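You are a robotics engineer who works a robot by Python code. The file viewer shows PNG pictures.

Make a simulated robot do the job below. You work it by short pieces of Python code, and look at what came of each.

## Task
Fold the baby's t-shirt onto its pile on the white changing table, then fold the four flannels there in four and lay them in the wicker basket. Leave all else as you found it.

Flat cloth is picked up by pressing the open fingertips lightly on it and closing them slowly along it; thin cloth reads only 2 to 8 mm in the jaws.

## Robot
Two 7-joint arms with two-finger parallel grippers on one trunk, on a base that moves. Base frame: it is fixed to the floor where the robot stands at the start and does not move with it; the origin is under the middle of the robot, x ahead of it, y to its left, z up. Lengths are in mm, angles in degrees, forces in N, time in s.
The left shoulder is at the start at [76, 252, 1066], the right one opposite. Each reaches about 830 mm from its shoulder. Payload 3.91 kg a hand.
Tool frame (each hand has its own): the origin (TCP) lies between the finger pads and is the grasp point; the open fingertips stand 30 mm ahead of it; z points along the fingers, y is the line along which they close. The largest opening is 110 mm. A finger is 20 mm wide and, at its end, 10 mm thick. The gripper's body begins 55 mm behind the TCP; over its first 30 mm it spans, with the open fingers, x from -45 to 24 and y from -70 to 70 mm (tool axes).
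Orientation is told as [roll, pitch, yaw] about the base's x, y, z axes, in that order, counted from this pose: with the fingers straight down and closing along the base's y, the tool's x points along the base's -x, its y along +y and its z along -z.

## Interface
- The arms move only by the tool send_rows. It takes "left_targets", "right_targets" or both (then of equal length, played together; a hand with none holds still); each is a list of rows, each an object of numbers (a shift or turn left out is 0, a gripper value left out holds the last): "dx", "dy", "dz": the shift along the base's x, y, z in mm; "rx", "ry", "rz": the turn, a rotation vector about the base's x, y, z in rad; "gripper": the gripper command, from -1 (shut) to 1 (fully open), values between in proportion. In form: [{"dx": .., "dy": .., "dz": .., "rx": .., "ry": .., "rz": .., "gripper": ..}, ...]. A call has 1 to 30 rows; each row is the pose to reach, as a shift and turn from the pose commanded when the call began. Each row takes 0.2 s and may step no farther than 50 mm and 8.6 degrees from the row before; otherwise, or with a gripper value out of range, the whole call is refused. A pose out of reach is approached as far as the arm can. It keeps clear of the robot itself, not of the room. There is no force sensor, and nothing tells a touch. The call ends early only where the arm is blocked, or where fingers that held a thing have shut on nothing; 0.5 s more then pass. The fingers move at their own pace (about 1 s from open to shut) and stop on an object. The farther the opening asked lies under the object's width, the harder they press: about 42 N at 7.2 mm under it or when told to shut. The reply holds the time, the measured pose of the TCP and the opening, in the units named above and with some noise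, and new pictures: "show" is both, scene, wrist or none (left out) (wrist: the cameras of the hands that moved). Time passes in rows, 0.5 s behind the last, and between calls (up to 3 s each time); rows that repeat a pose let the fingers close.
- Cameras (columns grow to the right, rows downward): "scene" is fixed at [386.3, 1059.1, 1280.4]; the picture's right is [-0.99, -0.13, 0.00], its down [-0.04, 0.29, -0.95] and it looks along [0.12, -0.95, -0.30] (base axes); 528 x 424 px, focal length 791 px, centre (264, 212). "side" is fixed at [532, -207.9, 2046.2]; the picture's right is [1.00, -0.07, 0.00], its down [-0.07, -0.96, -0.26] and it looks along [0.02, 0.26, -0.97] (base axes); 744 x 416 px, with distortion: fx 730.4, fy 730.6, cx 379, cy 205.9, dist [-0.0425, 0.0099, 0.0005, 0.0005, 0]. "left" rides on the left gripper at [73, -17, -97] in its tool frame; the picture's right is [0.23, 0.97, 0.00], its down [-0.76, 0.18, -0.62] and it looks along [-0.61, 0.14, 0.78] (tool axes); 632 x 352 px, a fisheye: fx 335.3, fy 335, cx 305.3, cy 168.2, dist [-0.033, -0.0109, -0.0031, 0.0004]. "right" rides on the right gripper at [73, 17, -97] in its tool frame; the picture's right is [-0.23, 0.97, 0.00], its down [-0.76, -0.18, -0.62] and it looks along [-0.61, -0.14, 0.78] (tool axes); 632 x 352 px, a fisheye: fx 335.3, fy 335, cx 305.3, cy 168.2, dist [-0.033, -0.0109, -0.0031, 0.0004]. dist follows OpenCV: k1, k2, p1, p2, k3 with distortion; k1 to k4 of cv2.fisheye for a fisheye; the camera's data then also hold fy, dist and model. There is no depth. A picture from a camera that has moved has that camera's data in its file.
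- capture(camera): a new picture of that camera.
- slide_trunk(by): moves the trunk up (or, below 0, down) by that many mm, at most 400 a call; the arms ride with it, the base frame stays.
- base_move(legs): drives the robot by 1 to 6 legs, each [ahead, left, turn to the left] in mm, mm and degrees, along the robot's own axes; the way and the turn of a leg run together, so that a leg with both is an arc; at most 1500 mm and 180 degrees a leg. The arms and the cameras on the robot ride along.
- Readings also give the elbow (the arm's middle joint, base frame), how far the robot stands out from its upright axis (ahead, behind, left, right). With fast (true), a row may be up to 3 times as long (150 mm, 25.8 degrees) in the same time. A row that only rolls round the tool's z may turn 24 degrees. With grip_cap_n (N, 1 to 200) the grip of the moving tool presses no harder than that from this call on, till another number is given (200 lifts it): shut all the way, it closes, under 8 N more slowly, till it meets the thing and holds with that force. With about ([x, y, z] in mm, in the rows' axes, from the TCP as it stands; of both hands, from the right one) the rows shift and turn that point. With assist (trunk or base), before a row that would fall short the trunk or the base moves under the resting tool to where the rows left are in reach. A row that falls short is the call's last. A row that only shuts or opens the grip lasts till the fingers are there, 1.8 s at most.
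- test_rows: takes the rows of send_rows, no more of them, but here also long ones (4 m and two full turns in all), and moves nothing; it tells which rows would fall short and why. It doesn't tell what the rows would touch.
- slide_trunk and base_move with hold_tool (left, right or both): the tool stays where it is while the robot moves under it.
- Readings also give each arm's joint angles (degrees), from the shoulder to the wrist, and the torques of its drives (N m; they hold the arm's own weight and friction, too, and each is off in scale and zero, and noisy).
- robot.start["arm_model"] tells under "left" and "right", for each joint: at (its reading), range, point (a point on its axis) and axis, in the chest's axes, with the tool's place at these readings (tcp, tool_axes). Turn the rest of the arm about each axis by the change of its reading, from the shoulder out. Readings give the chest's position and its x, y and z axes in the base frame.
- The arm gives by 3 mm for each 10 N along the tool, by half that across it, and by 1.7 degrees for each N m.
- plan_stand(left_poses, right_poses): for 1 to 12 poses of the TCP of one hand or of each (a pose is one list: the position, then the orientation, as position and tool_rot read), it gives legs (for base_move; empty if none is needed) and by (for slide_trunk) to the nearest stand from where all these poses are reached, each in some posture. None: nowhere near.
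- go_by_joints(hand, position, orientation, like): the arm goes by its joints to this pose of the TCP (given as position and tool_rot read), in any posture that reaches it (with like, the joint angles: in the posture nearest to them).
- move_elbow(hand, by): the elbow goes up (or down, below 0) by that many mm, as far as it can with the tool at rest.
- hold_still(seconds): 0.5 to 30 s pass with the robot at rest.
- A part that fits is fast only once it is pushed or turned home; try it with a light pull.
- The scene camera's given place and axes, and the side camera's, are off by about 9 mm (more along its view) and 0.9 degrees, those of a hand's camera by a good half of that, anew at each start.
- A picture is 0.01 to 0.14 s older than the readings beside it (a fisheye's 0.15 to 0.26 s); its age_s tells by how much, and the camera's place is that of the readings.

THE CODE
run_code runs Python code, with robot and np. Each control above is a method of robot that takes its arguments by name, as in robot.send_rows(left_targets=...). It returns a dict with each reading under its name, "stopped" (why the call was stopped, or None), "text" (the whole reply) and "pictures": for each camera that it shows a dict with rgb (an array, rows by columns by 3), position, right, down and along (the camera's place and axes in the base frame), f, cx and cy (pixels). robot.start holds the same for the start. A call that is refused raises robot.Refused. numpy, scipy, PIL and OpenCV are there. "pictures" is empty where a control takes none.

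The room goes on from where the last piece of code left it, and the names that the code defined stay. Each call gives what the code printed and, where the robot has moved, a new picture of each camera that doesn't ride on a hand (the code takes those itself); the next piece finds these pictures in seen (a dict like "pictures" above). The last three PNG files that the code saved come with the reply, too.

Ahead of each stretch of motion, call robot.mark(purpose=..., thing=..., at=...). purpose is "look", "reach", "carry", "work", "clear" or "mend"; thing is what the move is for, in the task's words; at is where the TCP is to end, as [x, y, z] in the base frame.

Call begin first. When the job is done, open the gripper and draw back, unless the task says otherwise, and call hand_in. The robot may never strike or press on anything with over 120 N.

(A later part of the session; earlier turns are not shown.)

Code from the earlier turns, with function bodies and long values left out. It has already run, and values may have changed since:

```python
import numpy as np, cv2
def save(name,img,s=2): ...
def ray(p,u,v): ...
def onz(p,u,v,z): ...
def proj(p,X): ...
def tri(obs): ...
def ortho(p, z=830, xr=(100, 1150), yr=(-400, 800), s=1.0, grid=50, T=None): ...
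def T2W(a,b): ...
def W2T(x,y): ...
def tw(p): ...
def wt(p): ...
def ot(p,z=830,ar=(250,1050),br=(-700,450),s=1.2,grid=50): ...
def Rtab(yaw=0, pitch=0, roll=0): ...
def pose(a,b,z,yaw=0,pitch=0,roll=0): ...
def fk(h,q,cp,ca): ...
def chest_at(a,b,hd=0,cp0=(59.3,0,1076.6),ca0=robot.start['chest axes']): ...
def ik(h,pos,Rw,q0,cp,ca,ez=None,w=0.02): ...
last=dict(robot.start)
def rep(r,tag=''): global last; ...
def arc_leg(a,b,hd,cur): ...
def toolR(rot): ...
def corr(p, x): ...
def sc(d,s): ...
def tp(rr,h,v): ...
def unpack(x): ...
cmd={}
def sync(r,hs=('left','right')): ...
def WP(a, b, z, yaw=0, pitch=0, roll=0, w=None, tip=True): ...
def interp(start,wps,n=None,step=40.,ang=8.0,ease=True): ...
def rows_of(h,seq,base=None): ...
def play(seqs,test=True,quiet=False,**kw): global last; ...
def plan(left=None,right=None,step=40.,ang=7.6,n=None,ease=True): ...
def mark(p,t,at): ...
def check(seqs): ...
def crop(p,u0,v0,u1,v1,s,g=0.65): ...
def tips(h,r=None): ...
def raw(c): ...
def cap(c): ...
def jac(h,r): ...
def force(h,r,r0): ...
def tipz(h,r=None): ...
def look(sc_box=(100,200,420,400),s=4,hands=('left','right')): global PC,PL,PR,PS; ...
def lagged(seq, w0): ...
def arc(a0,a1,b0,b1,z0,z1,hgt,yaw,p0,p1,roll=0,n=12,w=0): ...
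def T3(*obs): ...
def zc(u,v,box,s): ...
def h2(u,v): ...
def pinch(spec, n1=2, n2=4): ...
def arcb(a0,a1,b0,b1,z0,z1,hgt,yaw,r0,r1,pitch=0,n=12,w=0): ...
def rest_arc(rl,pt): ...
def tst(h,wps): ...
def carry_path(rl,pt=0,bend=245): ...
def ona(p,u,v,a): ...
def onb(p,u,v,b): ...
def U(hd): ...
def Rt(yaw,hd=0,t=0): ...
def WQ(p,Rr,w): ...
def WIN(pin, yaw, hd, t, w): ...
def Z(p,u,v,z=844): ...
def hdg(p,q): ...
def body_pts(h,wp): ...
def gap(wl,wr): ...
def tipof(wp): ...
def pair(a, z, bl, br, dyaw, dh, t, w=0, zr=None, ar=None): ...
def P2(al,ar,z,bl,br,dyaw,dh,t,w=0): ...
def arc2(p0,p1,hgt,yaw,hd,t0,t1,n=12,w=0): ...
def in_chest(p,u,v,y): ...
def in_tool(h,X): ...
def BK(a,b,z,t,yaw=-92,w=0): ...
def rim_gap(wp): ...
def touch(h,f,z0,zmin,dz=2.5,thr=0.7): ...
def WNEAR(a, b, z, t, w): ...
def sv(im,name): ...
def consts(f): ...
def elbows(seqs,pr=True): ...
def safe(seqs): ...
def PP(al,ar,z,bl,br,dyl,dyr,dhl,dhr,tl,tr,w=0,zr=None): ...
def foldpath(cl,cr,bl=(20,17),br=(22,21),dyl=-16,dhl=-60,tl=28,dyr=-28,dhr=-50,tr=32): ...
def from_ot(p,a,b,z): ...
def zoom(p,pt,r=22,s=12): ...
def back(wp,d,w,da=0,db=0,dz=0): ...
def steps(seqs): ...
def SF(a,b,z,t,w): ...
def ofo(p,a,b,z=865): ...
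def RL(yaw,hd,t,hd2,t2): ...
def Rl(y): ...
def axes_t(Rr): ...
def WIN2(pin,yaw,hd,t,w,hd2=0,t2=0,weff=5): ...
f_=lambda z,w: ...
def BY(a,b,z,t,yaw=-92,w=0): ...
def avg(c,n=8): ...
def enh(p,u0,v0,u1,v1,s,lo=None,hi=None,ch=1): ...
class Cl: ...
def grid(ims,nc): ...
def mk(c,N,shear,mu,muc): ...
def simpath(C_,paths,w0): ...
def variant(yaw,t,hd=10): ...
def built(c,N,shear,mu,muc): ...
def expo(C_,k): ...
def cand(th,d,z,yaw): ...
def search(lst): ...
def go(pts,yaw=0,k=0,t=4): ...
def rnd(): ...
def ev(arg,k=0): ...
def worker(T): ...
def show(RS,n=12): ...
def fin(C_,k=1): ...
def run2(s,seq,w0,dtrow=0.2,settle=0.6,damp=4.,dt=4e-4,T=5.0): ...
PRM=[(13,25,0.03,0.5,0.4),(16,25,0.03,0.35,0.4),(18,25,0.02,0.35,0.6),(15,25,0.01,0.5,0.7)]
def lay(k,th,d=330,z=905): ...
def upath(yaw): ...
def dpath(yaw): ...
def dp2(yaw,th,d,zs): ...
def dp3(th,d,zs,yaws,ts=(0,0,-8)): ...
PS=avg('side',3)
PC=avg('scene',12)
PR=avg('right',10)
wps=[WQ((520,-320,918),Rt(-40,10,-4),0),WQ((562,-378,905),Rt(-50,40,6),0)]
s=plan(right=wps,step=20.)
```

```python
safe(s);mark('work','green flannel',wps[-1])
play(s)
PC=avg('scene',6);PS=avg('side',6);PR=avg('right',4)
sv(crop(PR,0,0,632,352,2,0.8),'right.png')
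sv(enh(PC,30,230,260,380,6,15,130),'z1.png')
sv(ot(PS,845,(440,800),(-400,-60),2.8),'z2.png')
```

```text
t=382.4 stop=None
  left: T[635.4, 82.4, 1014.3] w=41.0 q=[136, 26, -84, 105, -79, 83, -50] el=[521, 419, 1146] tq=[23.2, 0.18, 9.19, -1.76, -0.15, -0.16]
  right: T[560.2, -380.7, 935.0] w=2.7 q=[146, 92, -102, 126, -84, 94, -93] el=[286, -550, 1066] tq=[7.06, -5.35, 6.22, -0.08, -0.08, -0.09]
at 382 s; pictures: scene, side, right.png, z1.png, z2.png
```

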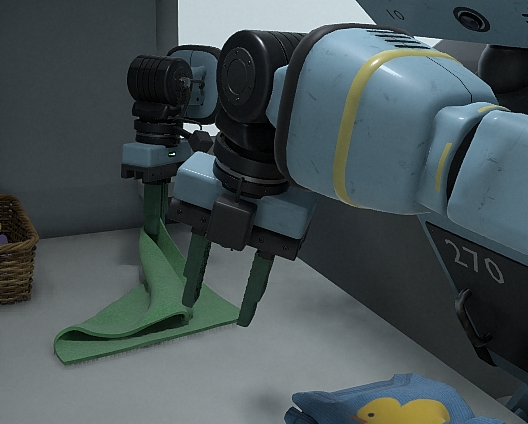

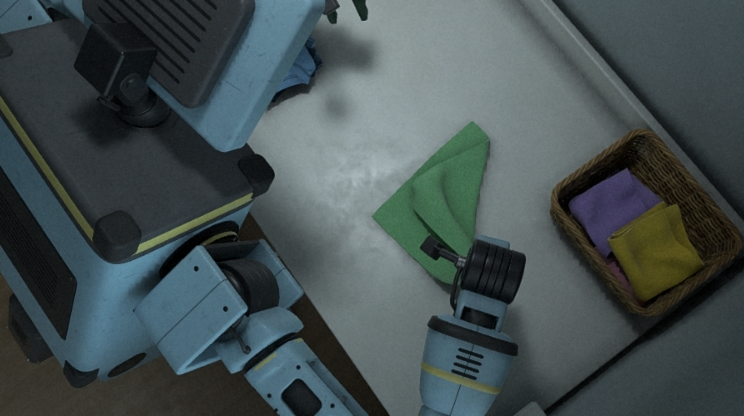

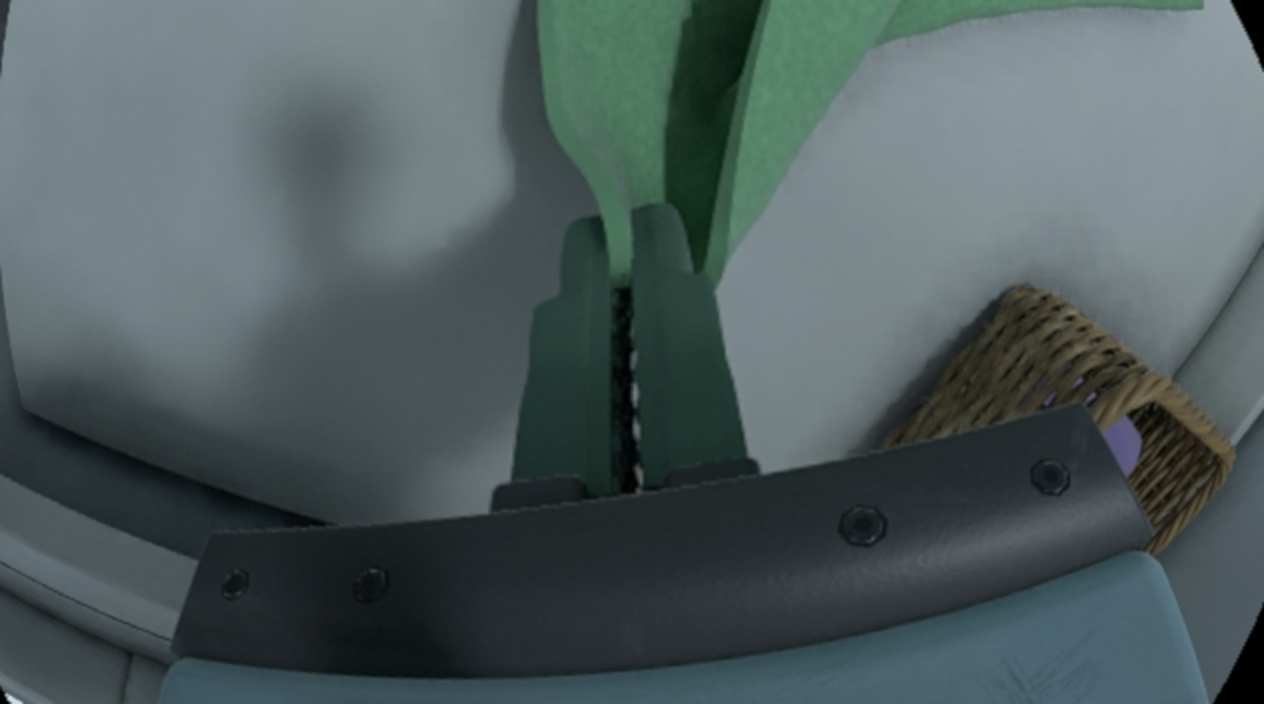

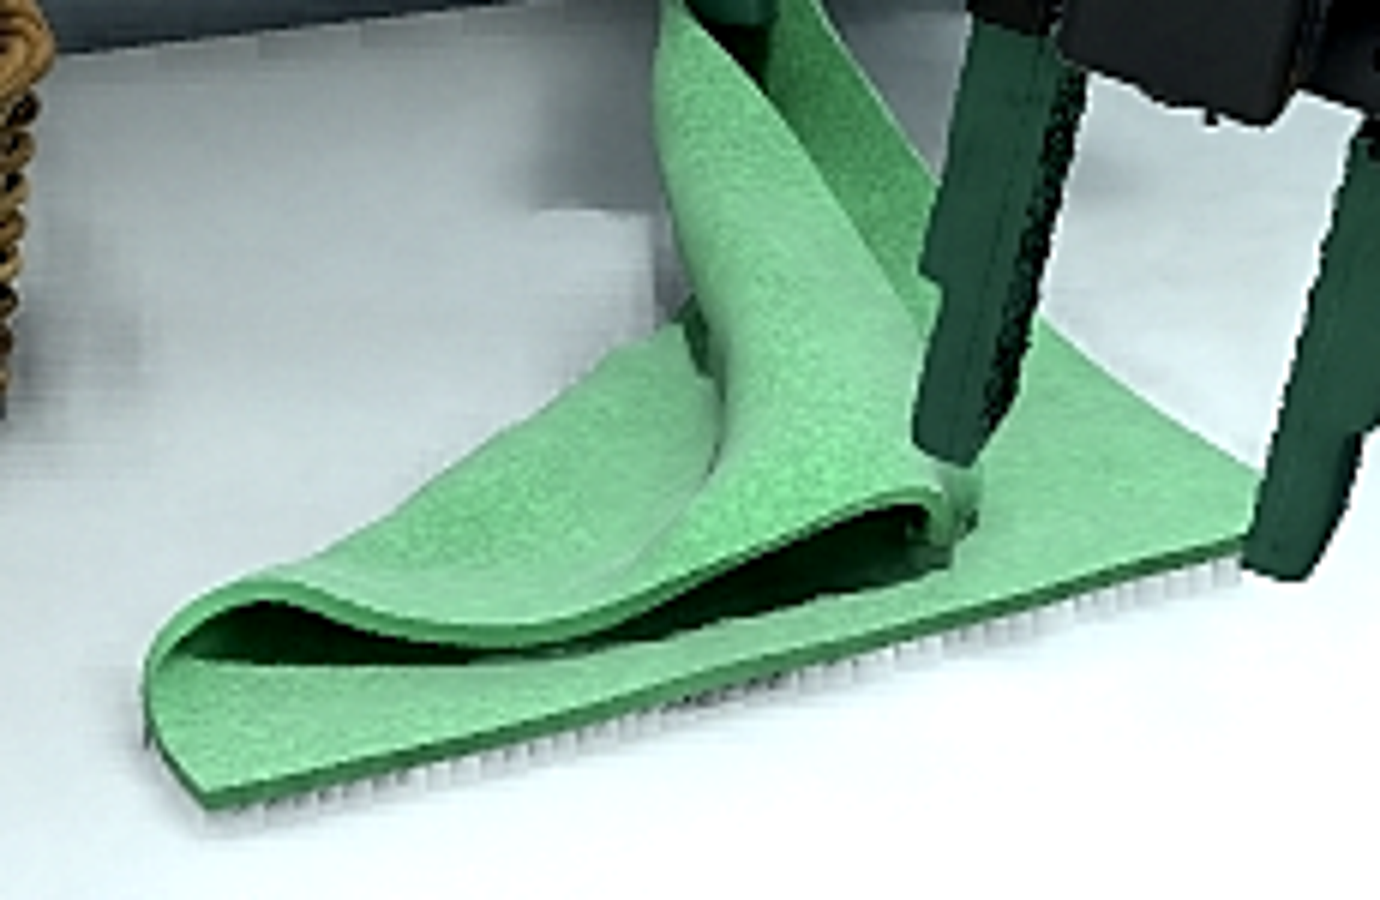

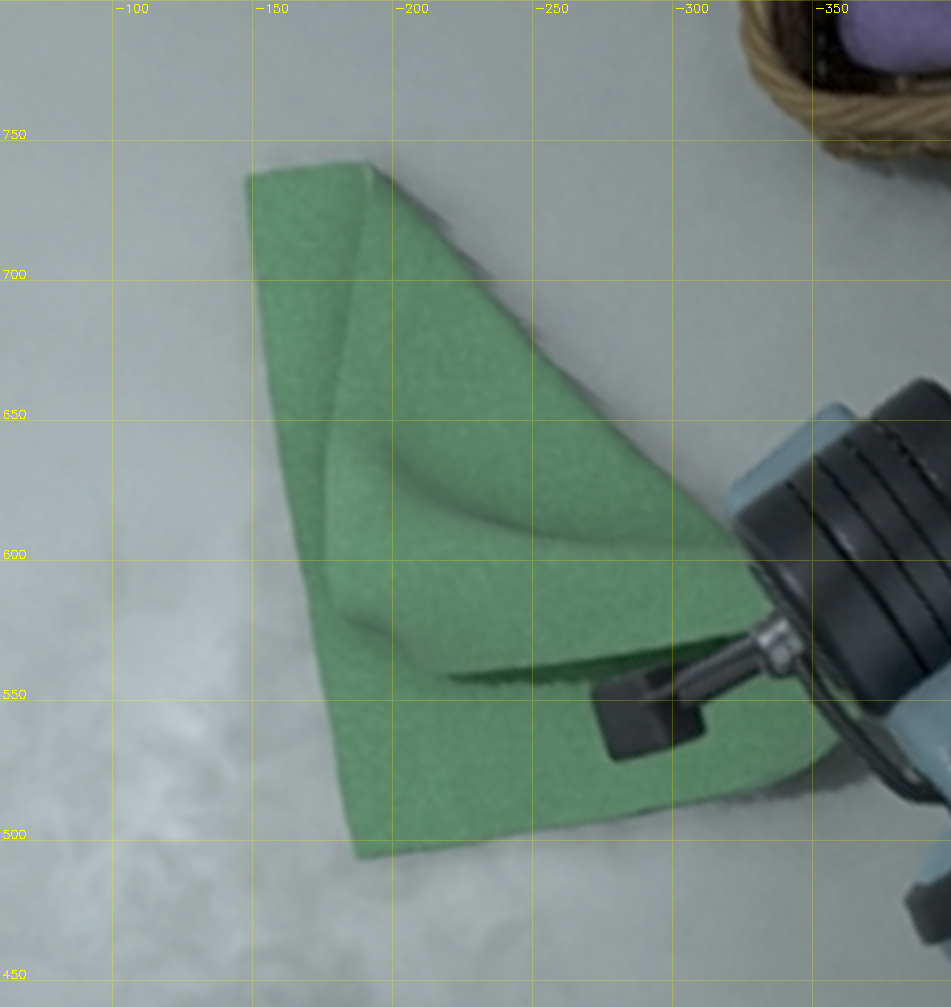

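```python
cD=np.array([493.,-184.]);pin=np.r_[cD+[23.3,-15.2],842.6]
for t2 in (14,17,20,23,26):
    f=lambda z,w,t2=t2:WIN2((pin[0],pin[1],z),78,-12,5,w,-102,t2)
    tt=robot.test_rows(left_targets=rows_of('left',[f(890,40),f(pin[2],40),f(pin[2],0)]))['text'];print(t2,tt[:150],'gap',round(gap(f(pin[2],0),cmd['right'])))
    if 'every row' in tt:break
T2=t2
f=lambda z,w:WIN2((pin[0],pin[1],z),78,-12,5,w,-102,T2)
wps=[WQ((560,-70,945),RL(70,-20,5,-100,T2),40),back(f(842.6,40),34,40)]
s=plan(left=wps,step=36.);steps(s);elbows(s);check(s);print(tipof(wps[-1]))
```

```text
14 left hand would fall short: row 1, 2, 3 (row 1: the arm would meet the robot's body; short by 46.0 mm and 4.0 degrees; no clear posture reaches the la gap 47
17 left hand would fall short: row 1, 2, 3 (row 1: the arm would meet the robot's body; short by 34.0 mm and 3.0 degrees; no clear posture reaches the la gap 52
20 left hand would fall short: row 1 (row 1: the arm would meet the robot's body; short by 20.0 mm and 2.0 degrees; the last pose is in reach with the tr gap 58
23 every row is in reach gap 64
left 9 max step 37.8 ang 5.5
left (527,403,1144) (534,385,1141) (541,365,1136) (547,344,1128) (551,320,1122) (554,289,1118) (554,260,1113) (552,232,1105) (548,208,1097)
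left 9 err 0.0 q [128, -11, -93, 98, -92, 63, 6] elbow b 209.0 403.0 z 1098.0 end [ 548.  209. 1098.]
every row is in reach
[ 496.52291119 -182.16258745  874.90864207]
at 382 s; pictures: scene, side
```

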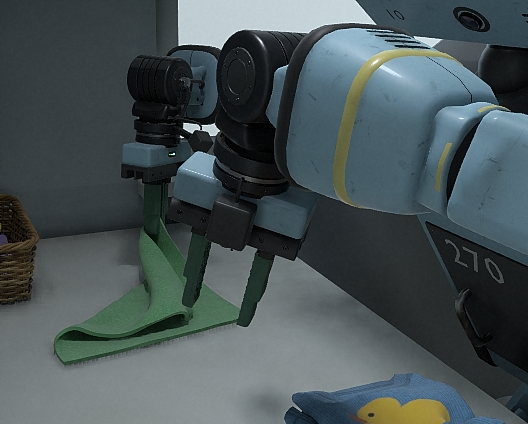

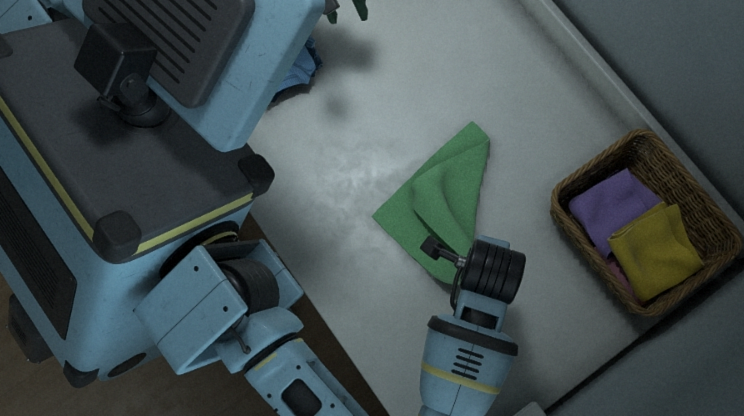

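```python
T2=24
f=lambda z,w:WIN2((pin[0],pin[1],z),78,-12,5,w,-102,T2)
wps=[WQ((560,-70,945),RL(70,-20,5,-100,T2),40),back(f(842.6,40),26,40)]
s=plan(left=wps,step=36.);steps(s);safe(s)
print(min(gap(w,cmd['right']) for w in s['left']))
mark('reach','green flannel',f(842.6,40))
play(s)
PL=avg('left',4);PC=avg('scene',3)
sv(crop(PL,0,0,632,352,2,0.8),'left.png');sv(crop(PC,100,200,330,380,5,0.8),'z1.png')
```

```text
left 9 max step 38.2 ang 5.8
75.56408801182143
 t=384.8 stop=None
  left: T[496.5, -172.4, 895.4] w=41.0 q=[127, -11, -94, 98, -92, 62, 6] el=[548, 208, 1095] tq=[19.49, 1.07, 10.52, -0.56, -0.35, -0.34]
  right: T[560.1, -380.4, 934.7] w=2.7 q=[146, 92, -102, 126, -84, 94, -93] el=[286, -550, 1067] tq=[6.7, -4.58, 6.5, -0.54, 0.02, -0.24]
at 385 s; pictures: scene, side, left.png, z1.png
```

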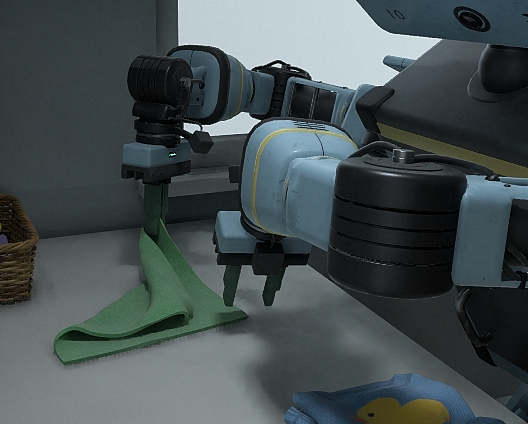

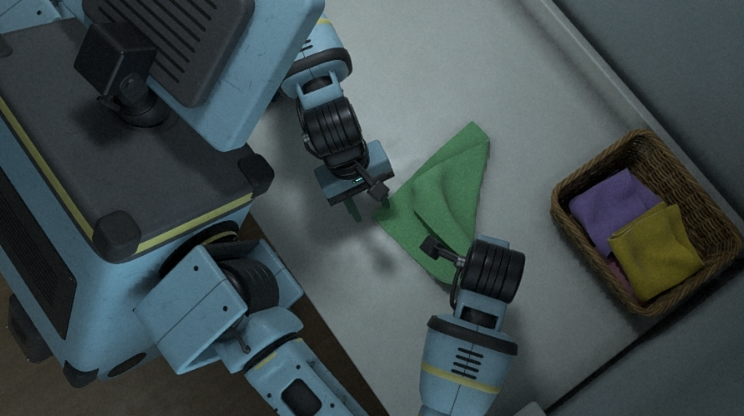

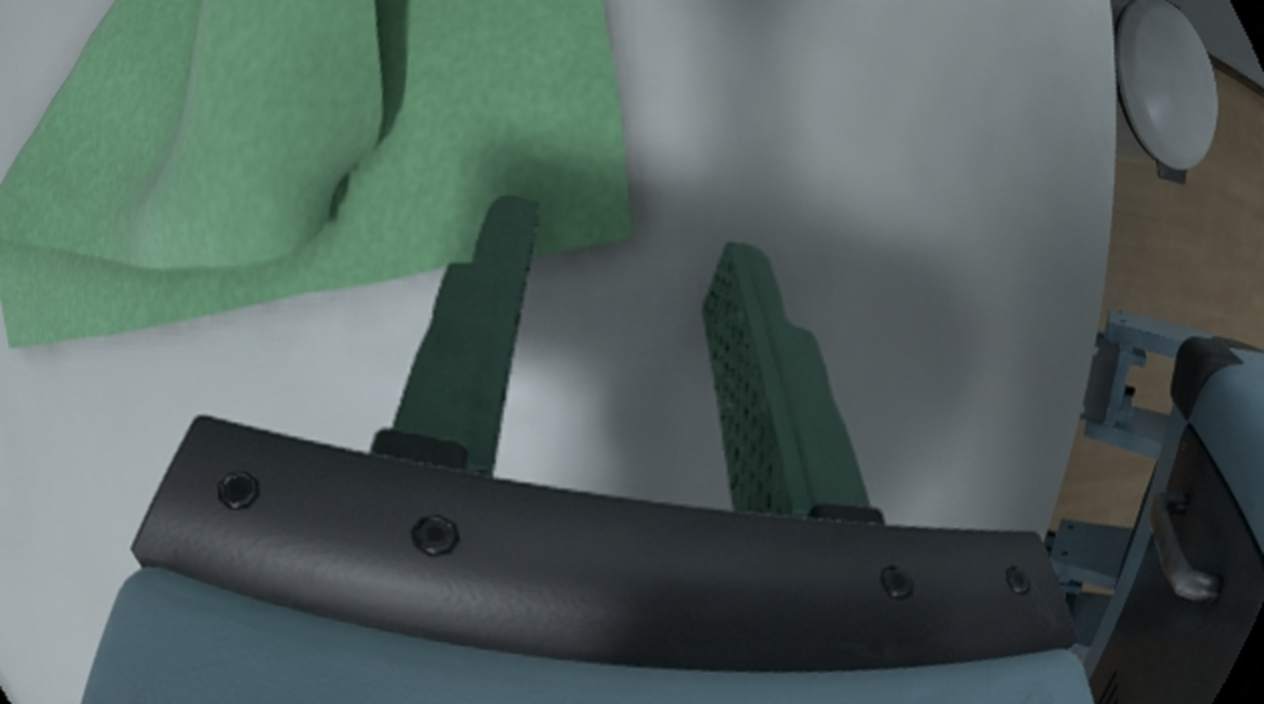

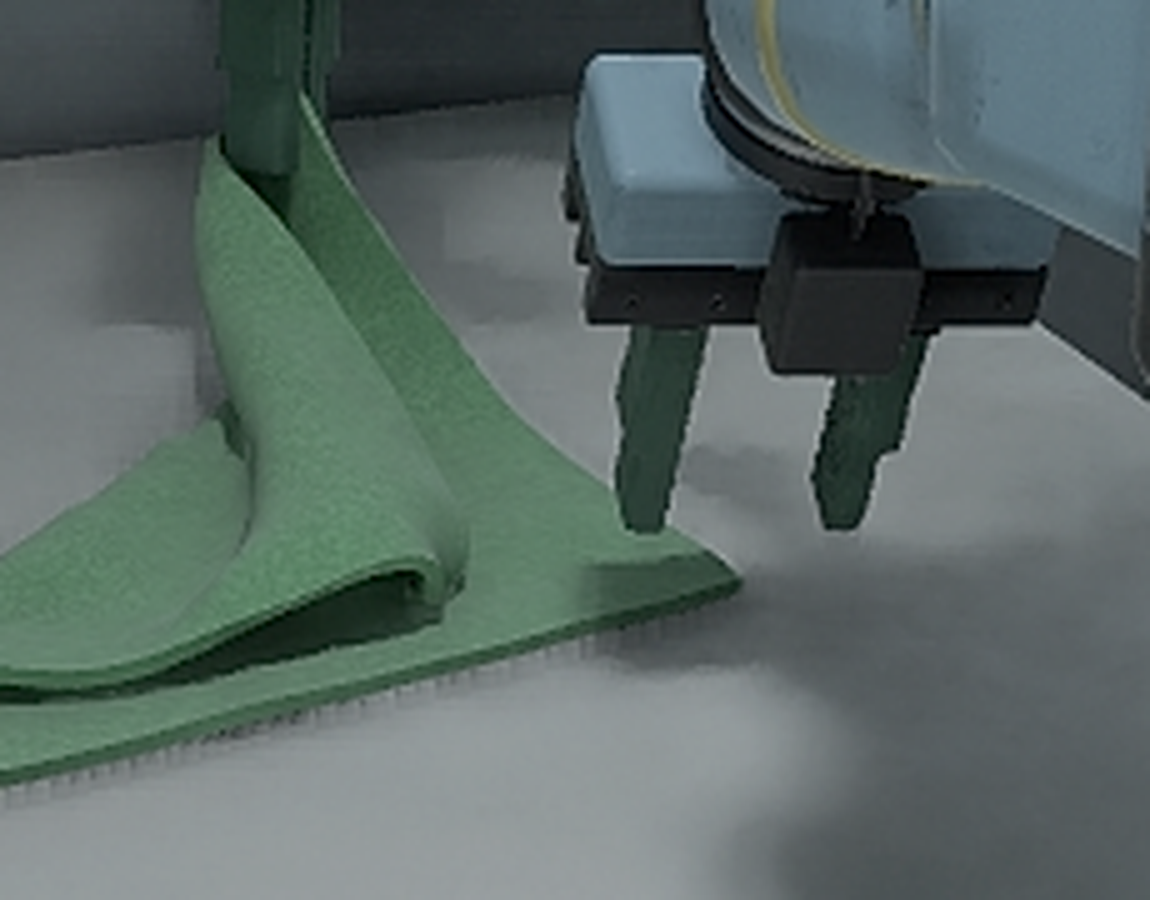

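```python
c0=Z(PL,631,238,844.6);c1=Z(PL,604,5,844.6);c2=Z(PL,300,293,844.6);c3=Z(PL,10,347,844.6)
print(c0.round(1),c1.round(1),c2.round(1),c3.round(1),np.linalg.norm(c3-c0))
pin=np.r_[c0[:2]+[23.3,-15.2],842.6];print(pin)
f=lambda z,w:WIN2((pin[0],pin[1],z),78,-12,5,w,-102,T2)
s={'left':interp(cmd['left'],[f(842.6,40)],3)}
steps(s);print(robot.test_rows(left_targets=rows_of('left',s['left']+[f(842.6,0)]))['text'])
print((wt(np.array(last['left_position']))-cmd['left'][0]).round(1) if 'left_position' in last else list(last.keys()))
```

```text
[ 494.8 -188.4  844.6] [ 503.8 -250.6  844.6] [ 588.1 -172.1  844.6] [ 738.3 -150.7  844.6] 246.46577466937364
[ 518.06308004 -203.6415419   842.6       ]
left 3 max step 10.3 ang 0.0
every row is in reach
[-0.1  0.1  0.6]
at 385 s; pictures: scene, side
```

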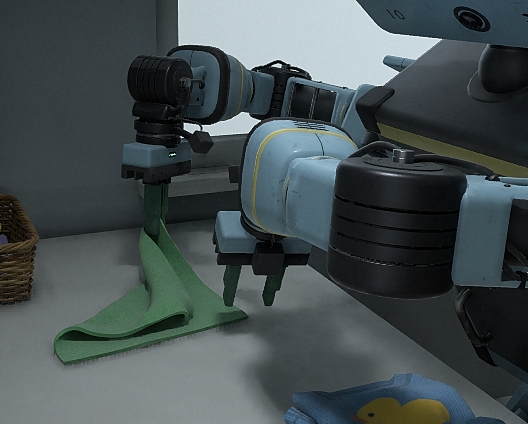

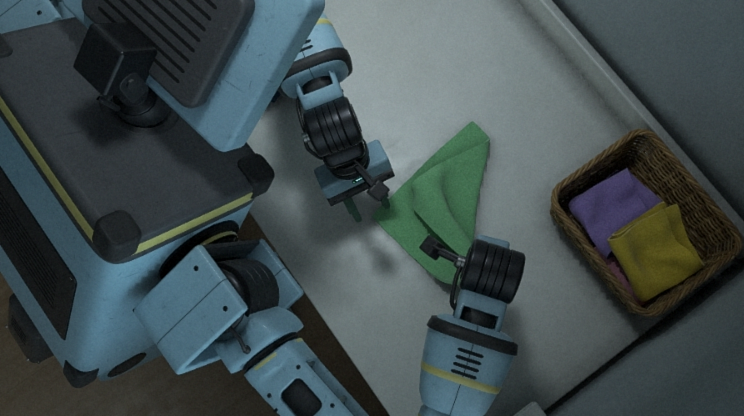

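```python
r=play(s,quiet=True);dz=(wt(np.array(r['left_position']))-cmd['left'][0]);print('deflection',dz.round(1),r['left_torques'] if 'left_torques' in r else '')
rep(r)
if dz[2]>0.9:
    mark('work','green flannel',f(842.6,0))
    r=play({'left':lagged(interp(cmd['left'],[f(842.6,0)],6,ease=False),40)})
PL=avg('left',3);PC=avg('scene',3)
sv(crop(PL,200,40,440,240,5,0.8),'left.png');sv(crop(PC,170,250,310,350,8,0.8),'z1.png')
```

```text
deflection [-0.9  2.3  3.5] 
 t=386.0 stop=None
  left: T[497.5, -185.5, 874.7] w=41.0 q=[125, -14, -96, 94, -94, 60, 5] el=[545, 195, 1081] tq=[16.46, -0.51, 7.62, -1.49, -0.85, -0.43]
  right: T[559.3, -379.1, 935.2] w=2.7 q=[146, 92, -102, 126, -84, 94, -93] el=[286, -550, 1067] tq=[6.19, -5.49, 6.27, -0.43, -0.02, -0.17]
 t=388.2 stop=None
  left: T[514.9, -190.8, 875.1] w=2.7 q=[125, -14, -95, 91, -93, 60, 2] el=[546, 193, 1078] tq=[19.16, 0.84, 8.08, -0.42, -0.33, 0.03]
  right: T[559.7, -380.0, 934.6] w=2.7 q=[146, 92, -102, 126, -84, 94, -93] el=[286, -550, 1067] tq=[6.21, -5.78, 6.2, -0.38, -0.04, -0.24]
at 388 s; pictures: scene, side, left.png, z1.png
```

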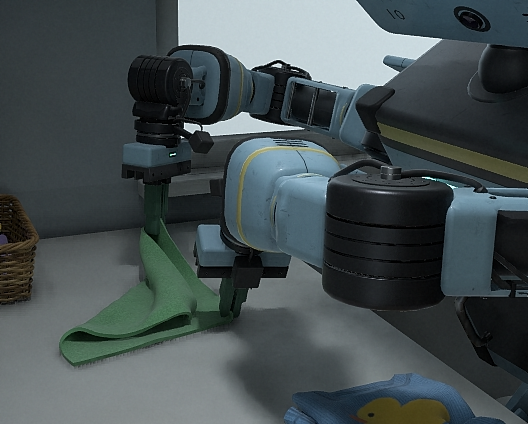

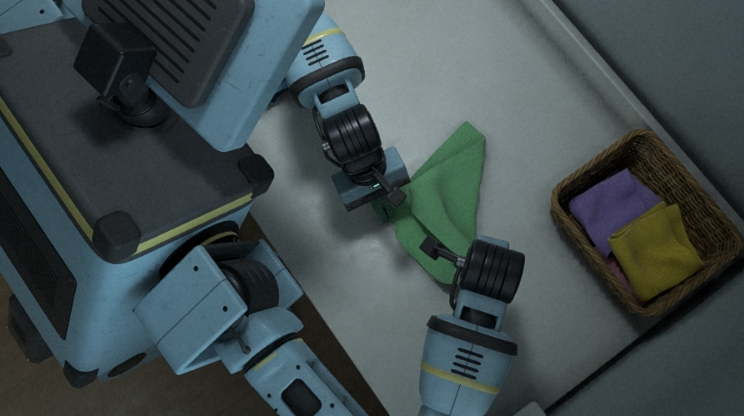

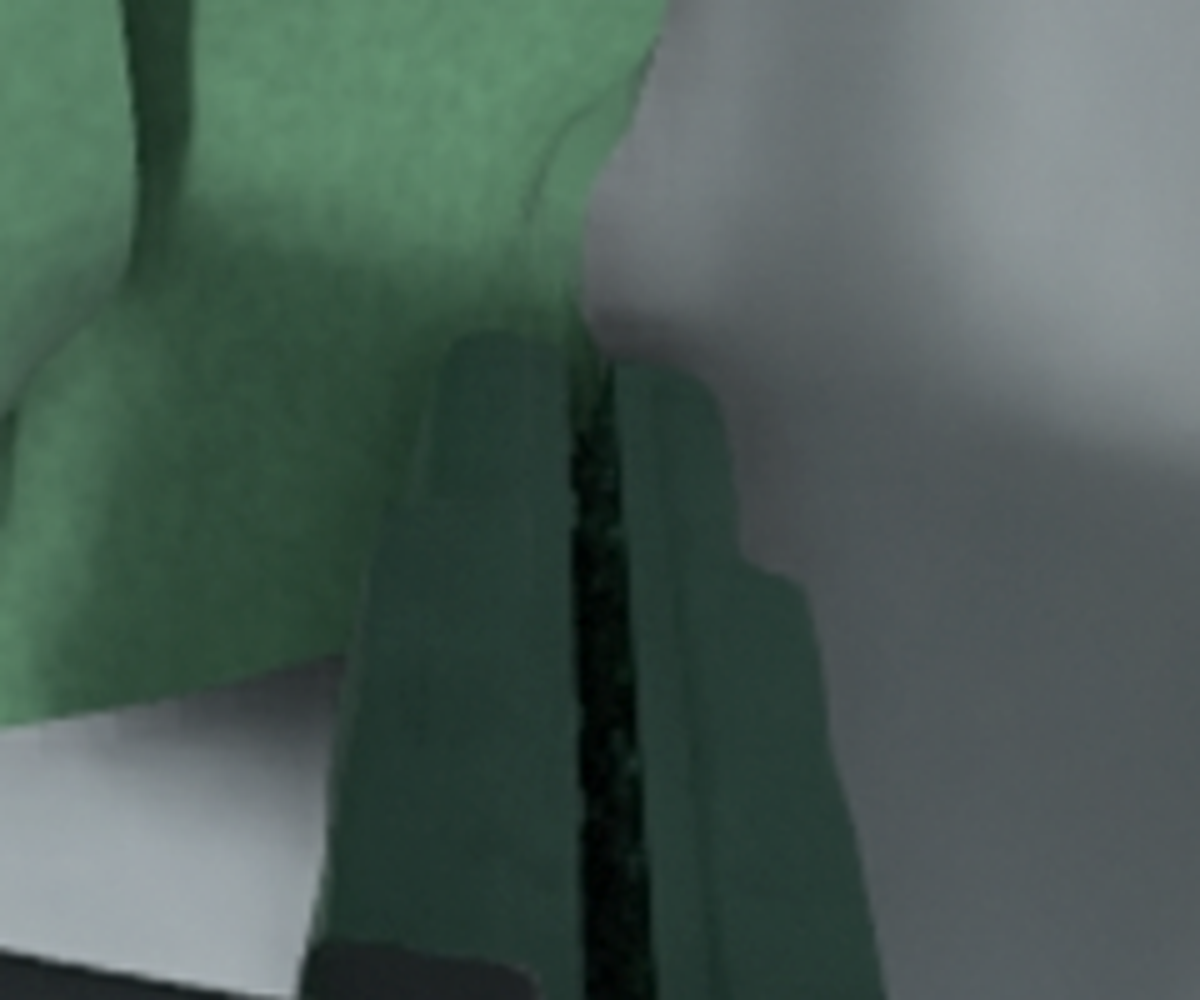

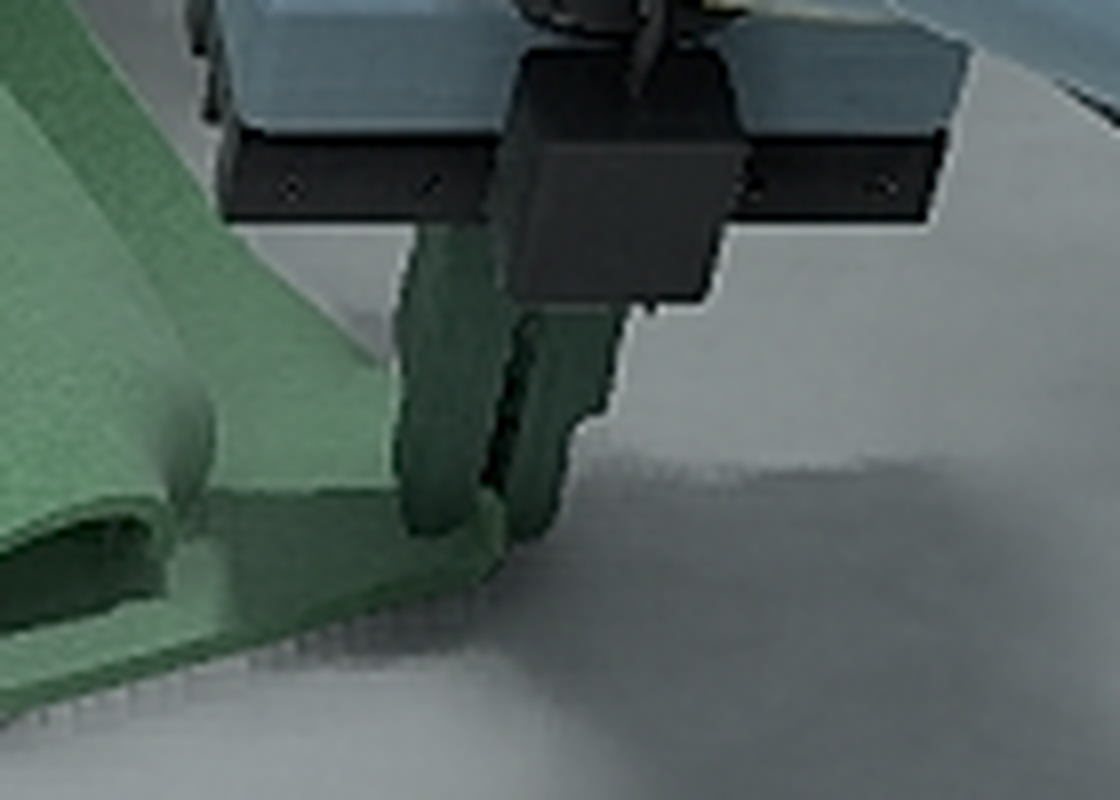

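```python
L=[WQ((540,-152,900),RL(82,-12,3,-102,24),0),WQ((572,-70,1010),Rt(87,-104,23),0),WQ((580,-12,1110),Rt(90,-106,22),0)]
R_=[WQ((570,-345,938),Rt(-62,80,14),0),WQ((578,-276,1022),Rt(-78,98,22),0),WQ((580,-224,1110),Rt(-90,102,26),0)]
s=plan(left=L,right=R_,step=28.);steps(s);safe(s);check(s)
print([round(np.linalg.norm(tipof(a)-tipof(b))) for a,b in zip(s['left'],s['right'])],min(gap(a,b) for a,b in zip(s['left'],s['right'])))
```

```text
left 12 max step 31.3 ang 1.6
right 12 max step 25.9 ang 5.8
left 12 err 0.0 q [143, 12, -72, 88, -60, 91, -8] elbow b 210.0 341.0 z 1084.0 end [ 528.  341. 1193.]
right 12 err 0.0 q [160, 66, -93, 105, -44, 99, -36] elbow b -550.0 -502.0 z 1070.0 end [ 397. -502. 1165.]
every row is in reach
[193, 195, 197, 199, 200, 200, 201, 203, 205, 207, 210, 212] 71.95955620426484
at 388 s; pictures: scene, side
```

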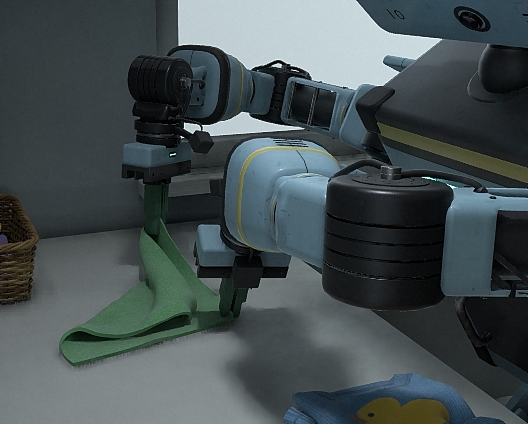

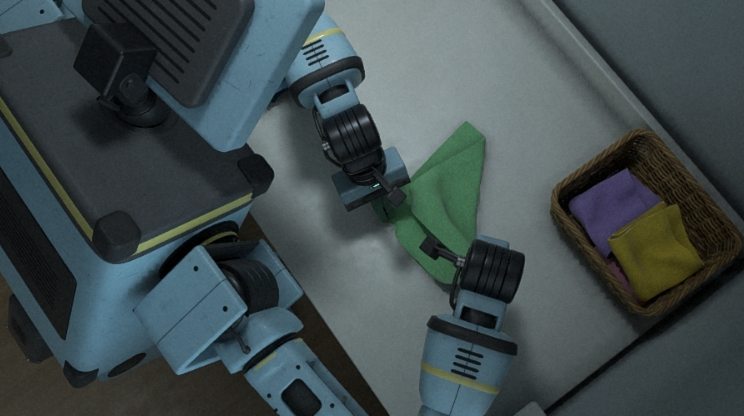

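```python
mark('work','green flannel',L[-1])
play(s)
PL=cap('left');PR=cap('right');PC=cap('scene');PS=cap('side')
sv(crop(PL,0,0,632,352,2,0.8),'left.png');sv(crop(PR,0,0,632,352,2,0.8),'right.png');sv(crop(PC,60,50,300,424,2.6,0.8),'z1.png')
```

```text
t=391.1 stop=None
  left: T[582.9, -1.7, 1138.5] w=2.7 q=[143, 12, -72, 88, -60, 92, -8] el=[529, 340, 1192] tq=[21.71, 2.35, 7.95, -2.72, -0.06, 0.09]
  right: T[582.6, -235.7, 1137.1] w=2.7 q=[155, 66, -87, 106, -45, 100, -34] el=[402, -502, 1156] tq=[10.61, -4.44, 5.85, -2.37, -0.06, -0.07]
at 392 s; pictures: scene, side, left.png, right.png, z1.png
```

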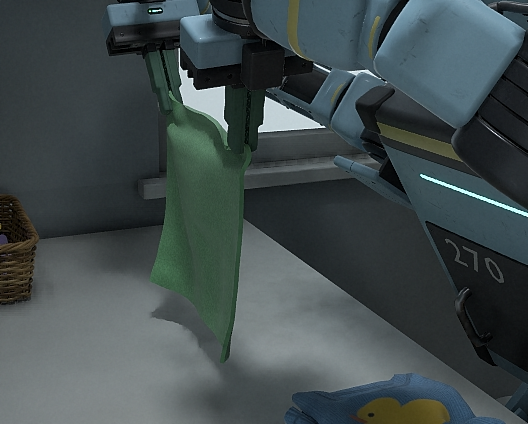

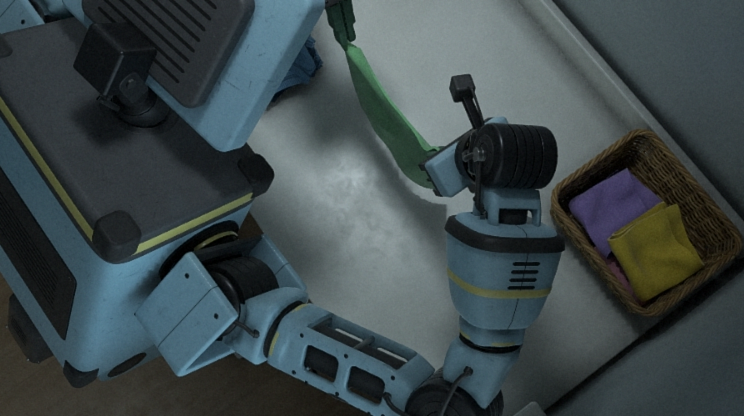

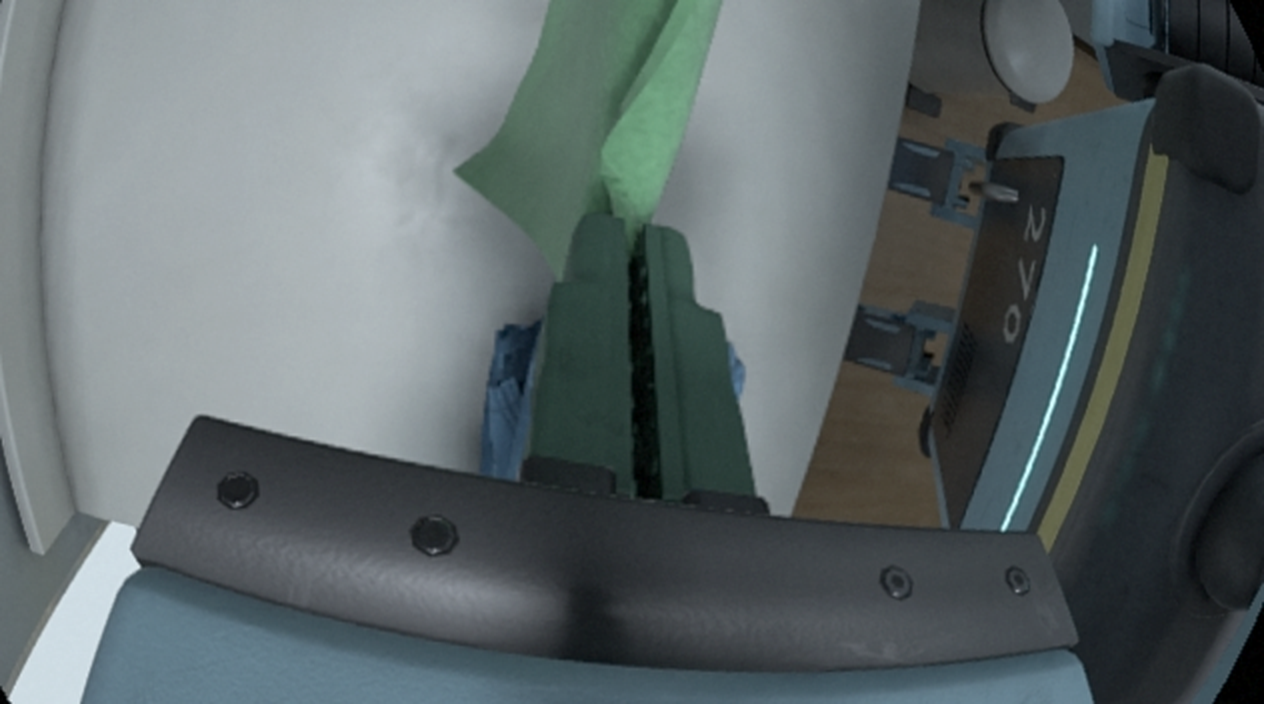

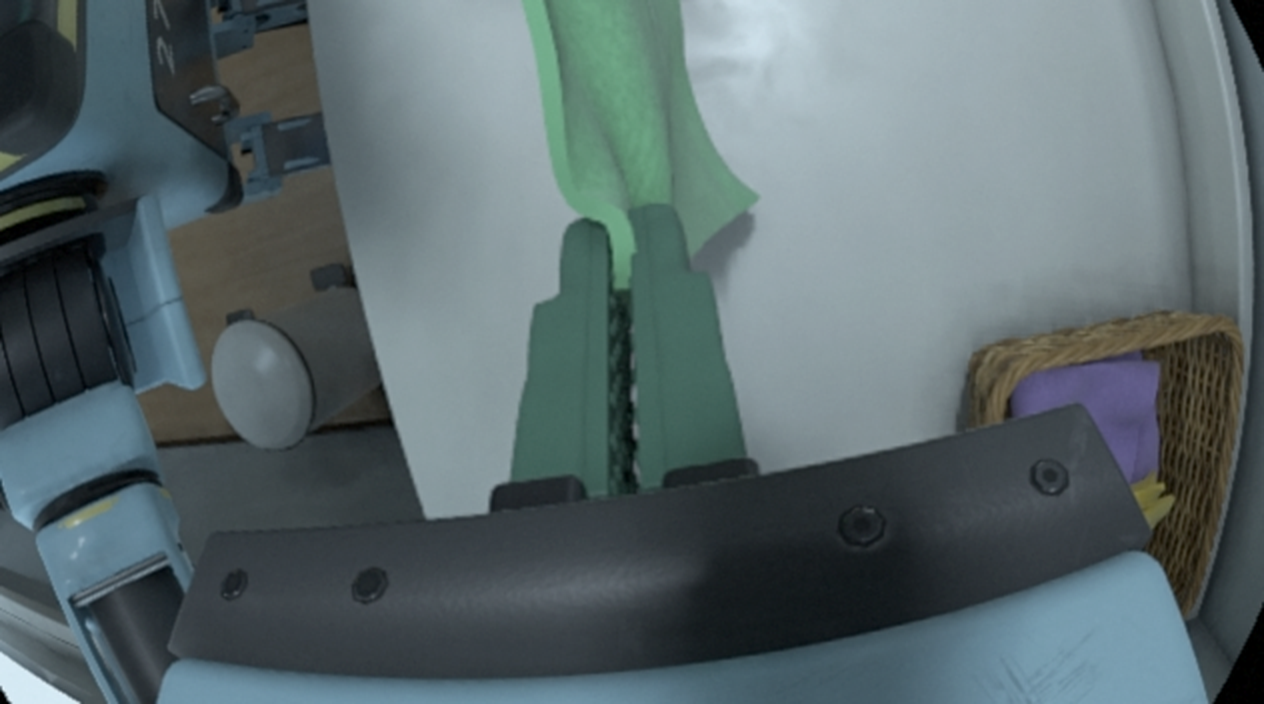

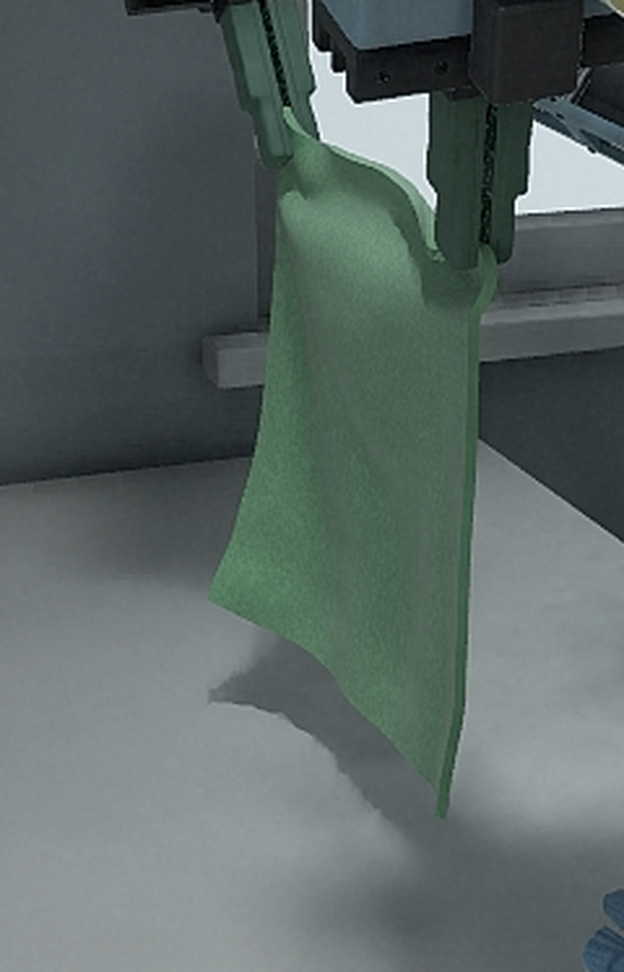

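```python
bl_=T3((PL,*h2(455,172)),(PC,*zc(442,817,(60,50),2.6)))
br_=T3((PR,*h2(758,198)),(PC,*zc(210,600,(60,50),2.6)))
PC=avg('scene',8)
sv(enh(PC,145,75,265,180,10,15,130),'z1.png')
for (u,v) in [(470,270),(488,245),(287,108),(278,165)]:
    print(onb(PC,*zc(u,v,(60,50),2.6),-5 if u>400 else -222).round())
```

```text
[613.   -2.  887.6] [17.3, 17.3]
[ 618.6 -229.9  893.8] [4.9, 4.9]
[ 583.   -5. 1105.]
[ 576.   -5. 1114.]
[ 583. -222. 1133.]
[ 588. -222. 1107.]
at 393 s; pictures: z1.png
```

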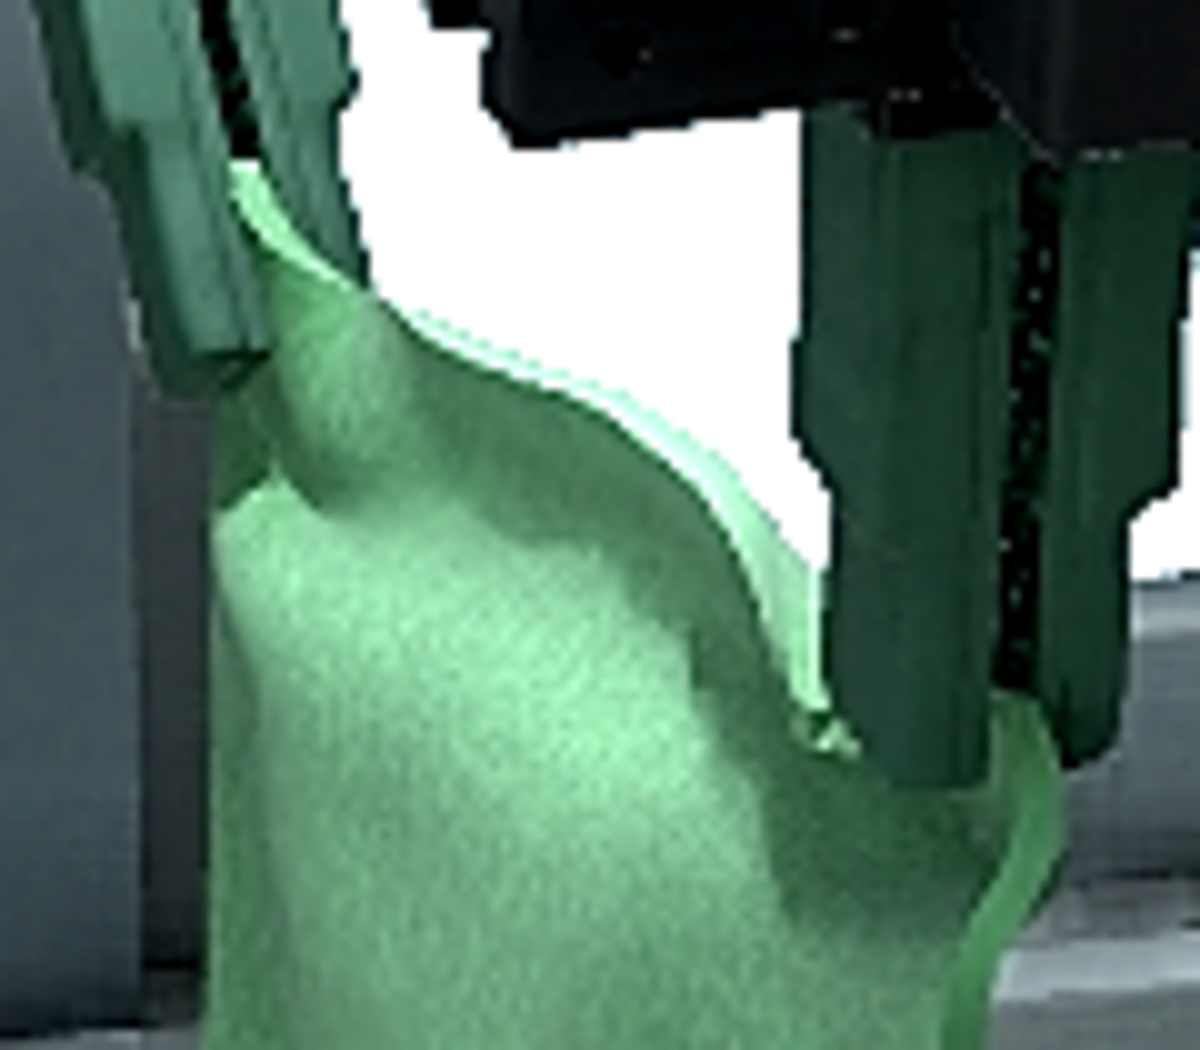

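```python
class C2(Cl):
    # corner (0,0) in the right hand, corner (N-1,0) in the left
    def setup(s,br=27,bl=15):
        S=247.;u=s.uv;al=(u[:,0]+u[:,1])/2**.5;la=(u[:,0]-u[:,1])/2**.5
        al2=(S-u[:,0]+u[:,1])/2**.5;la2=(S-u[:,0]-u[:,1])/2**.5
        g1=np.where((al<br+1)&(abs(la)<11))[0];g2=np.where((al2<bl+1)&(abs(la2)<11))[0]
        s.g1=np.c_[la[g1],0*la[g1],al[g1]-br];s.g2=np.c_[la2[g2],0*la2[g2],al2[g2]-bl];s.g=np.r_[g1,g2];s.gl=np.eye(3)
    def frame(s,w):
        (pl,Ml),(pr,Mr)=Cl.frame(s,w[0]),Cl.frame(s,w[1])
        return np.r_[pr+s.g1@Mr.T,pl+s.g2@Ml.T],np.zeros((3,3))
def mk2(prm):
    c,N,sh,mu,muc=prm;o=C2(N=N,c=c,shear=sh,mu=mu,muc=muc);o.setup();o.gl=np.zeros((len(o.g),3))
    uu=(o.uv[:,0]-123.5)/123.5;vv=o.uv[:,1]/247
    o.x=np.c_[580+(uu**2-0.4)*(15+35*vv),-119+uu*118,1127-o.uv[:,1]];o.v=0*o.x
    o.run([],(cmd['left'],cmd['right']),settle=1.2,damp=8);return o
H2=[mk2(p) for p in PRM]
for o in H2:print(o.x[o.corn].round().tolist(),o.x[o.id[12,-1]].round())
def laypath(pts):
    P=[PP(a,a,z,-8,-228,*r,zr=z-dz) for (a,z,dz),r in zip(pts,[(2,2,15,12,24,26),(8,8,15,14,23,26),(15,16,16,18,22,25),(20,22,16,20,21,24)])]
    return plan(left=[p[0] for p in P],right=[p[1] for p in P],step=24.)
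ims=[]
for pts in [[(592,1072,5),(640,1048,5),(705,989,4),(772,914,2)],[(596,1058,7),(664,1040,7),(724,985,5),(772,916,2)]]:
    ss=laypath(pts)
    for o in H2:
        o=o.copy().run(list(zip(ss['left'],ss['right'])),(cmd['left'],cmd['right']));print(o.x[o.corn[2:]].round().tolist());ims.append(o.draw('top',(670,-120,900),260,0.8))
sv(grid(ims,4),'z1.png')
```

```text
[[582.0, -236.0, 1134.0], [582.0, -7.0, 1124.0], [593.0, -8.0, 872.0], [596.0, -254.0, 884.0]] [ 586. -131.  869.]
[[582.0, -236.0, 1134.0], [582.0, -7.0, 1124.0], [593.0, -8.0, 872.0], [599.0, -253.0, 884.0]] [ 585. -131.  869.]
[[582.0, -236.0, 1134.0], [582.0, -7.0, 1124.0], [597.0, -8.0, 872.0], [602.0, -253.0, 884.0]] [ 587. -131.  865.]
[[582.0, -236.0, 1134.0], [582.0, -7.0, 1124.0], [605.0, -9.0, 874.0], [602.0, -251.0, 885.0]] [ 592. -131.  858.]
[[593.0, -5.0, 842.0], [595.0, -252.0, 842.0]]
[[605.0, -5.0, 842.0], [613.0, -252.0, 842.0]]
[[604.0, -5.0, 842.0], [613.0, -252.0, 842.0]]
[[602.0, -7.0, 842.0], [601.0, -254.0, 842.0]]
[[613.0, -4.0, 842.0], [608.0, -251.0, 842.0]]
[[597.0, -3.0, 842.0], [597.0, -250.0, 842.0]]
[[593.0, -5.0, 842.0], [596.0, -252.0, 842.0]]
[[616.0, -7.0, 842.0], [605.0, -253.0, 842.0]]
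at 393 s; pictures: z1.png
```

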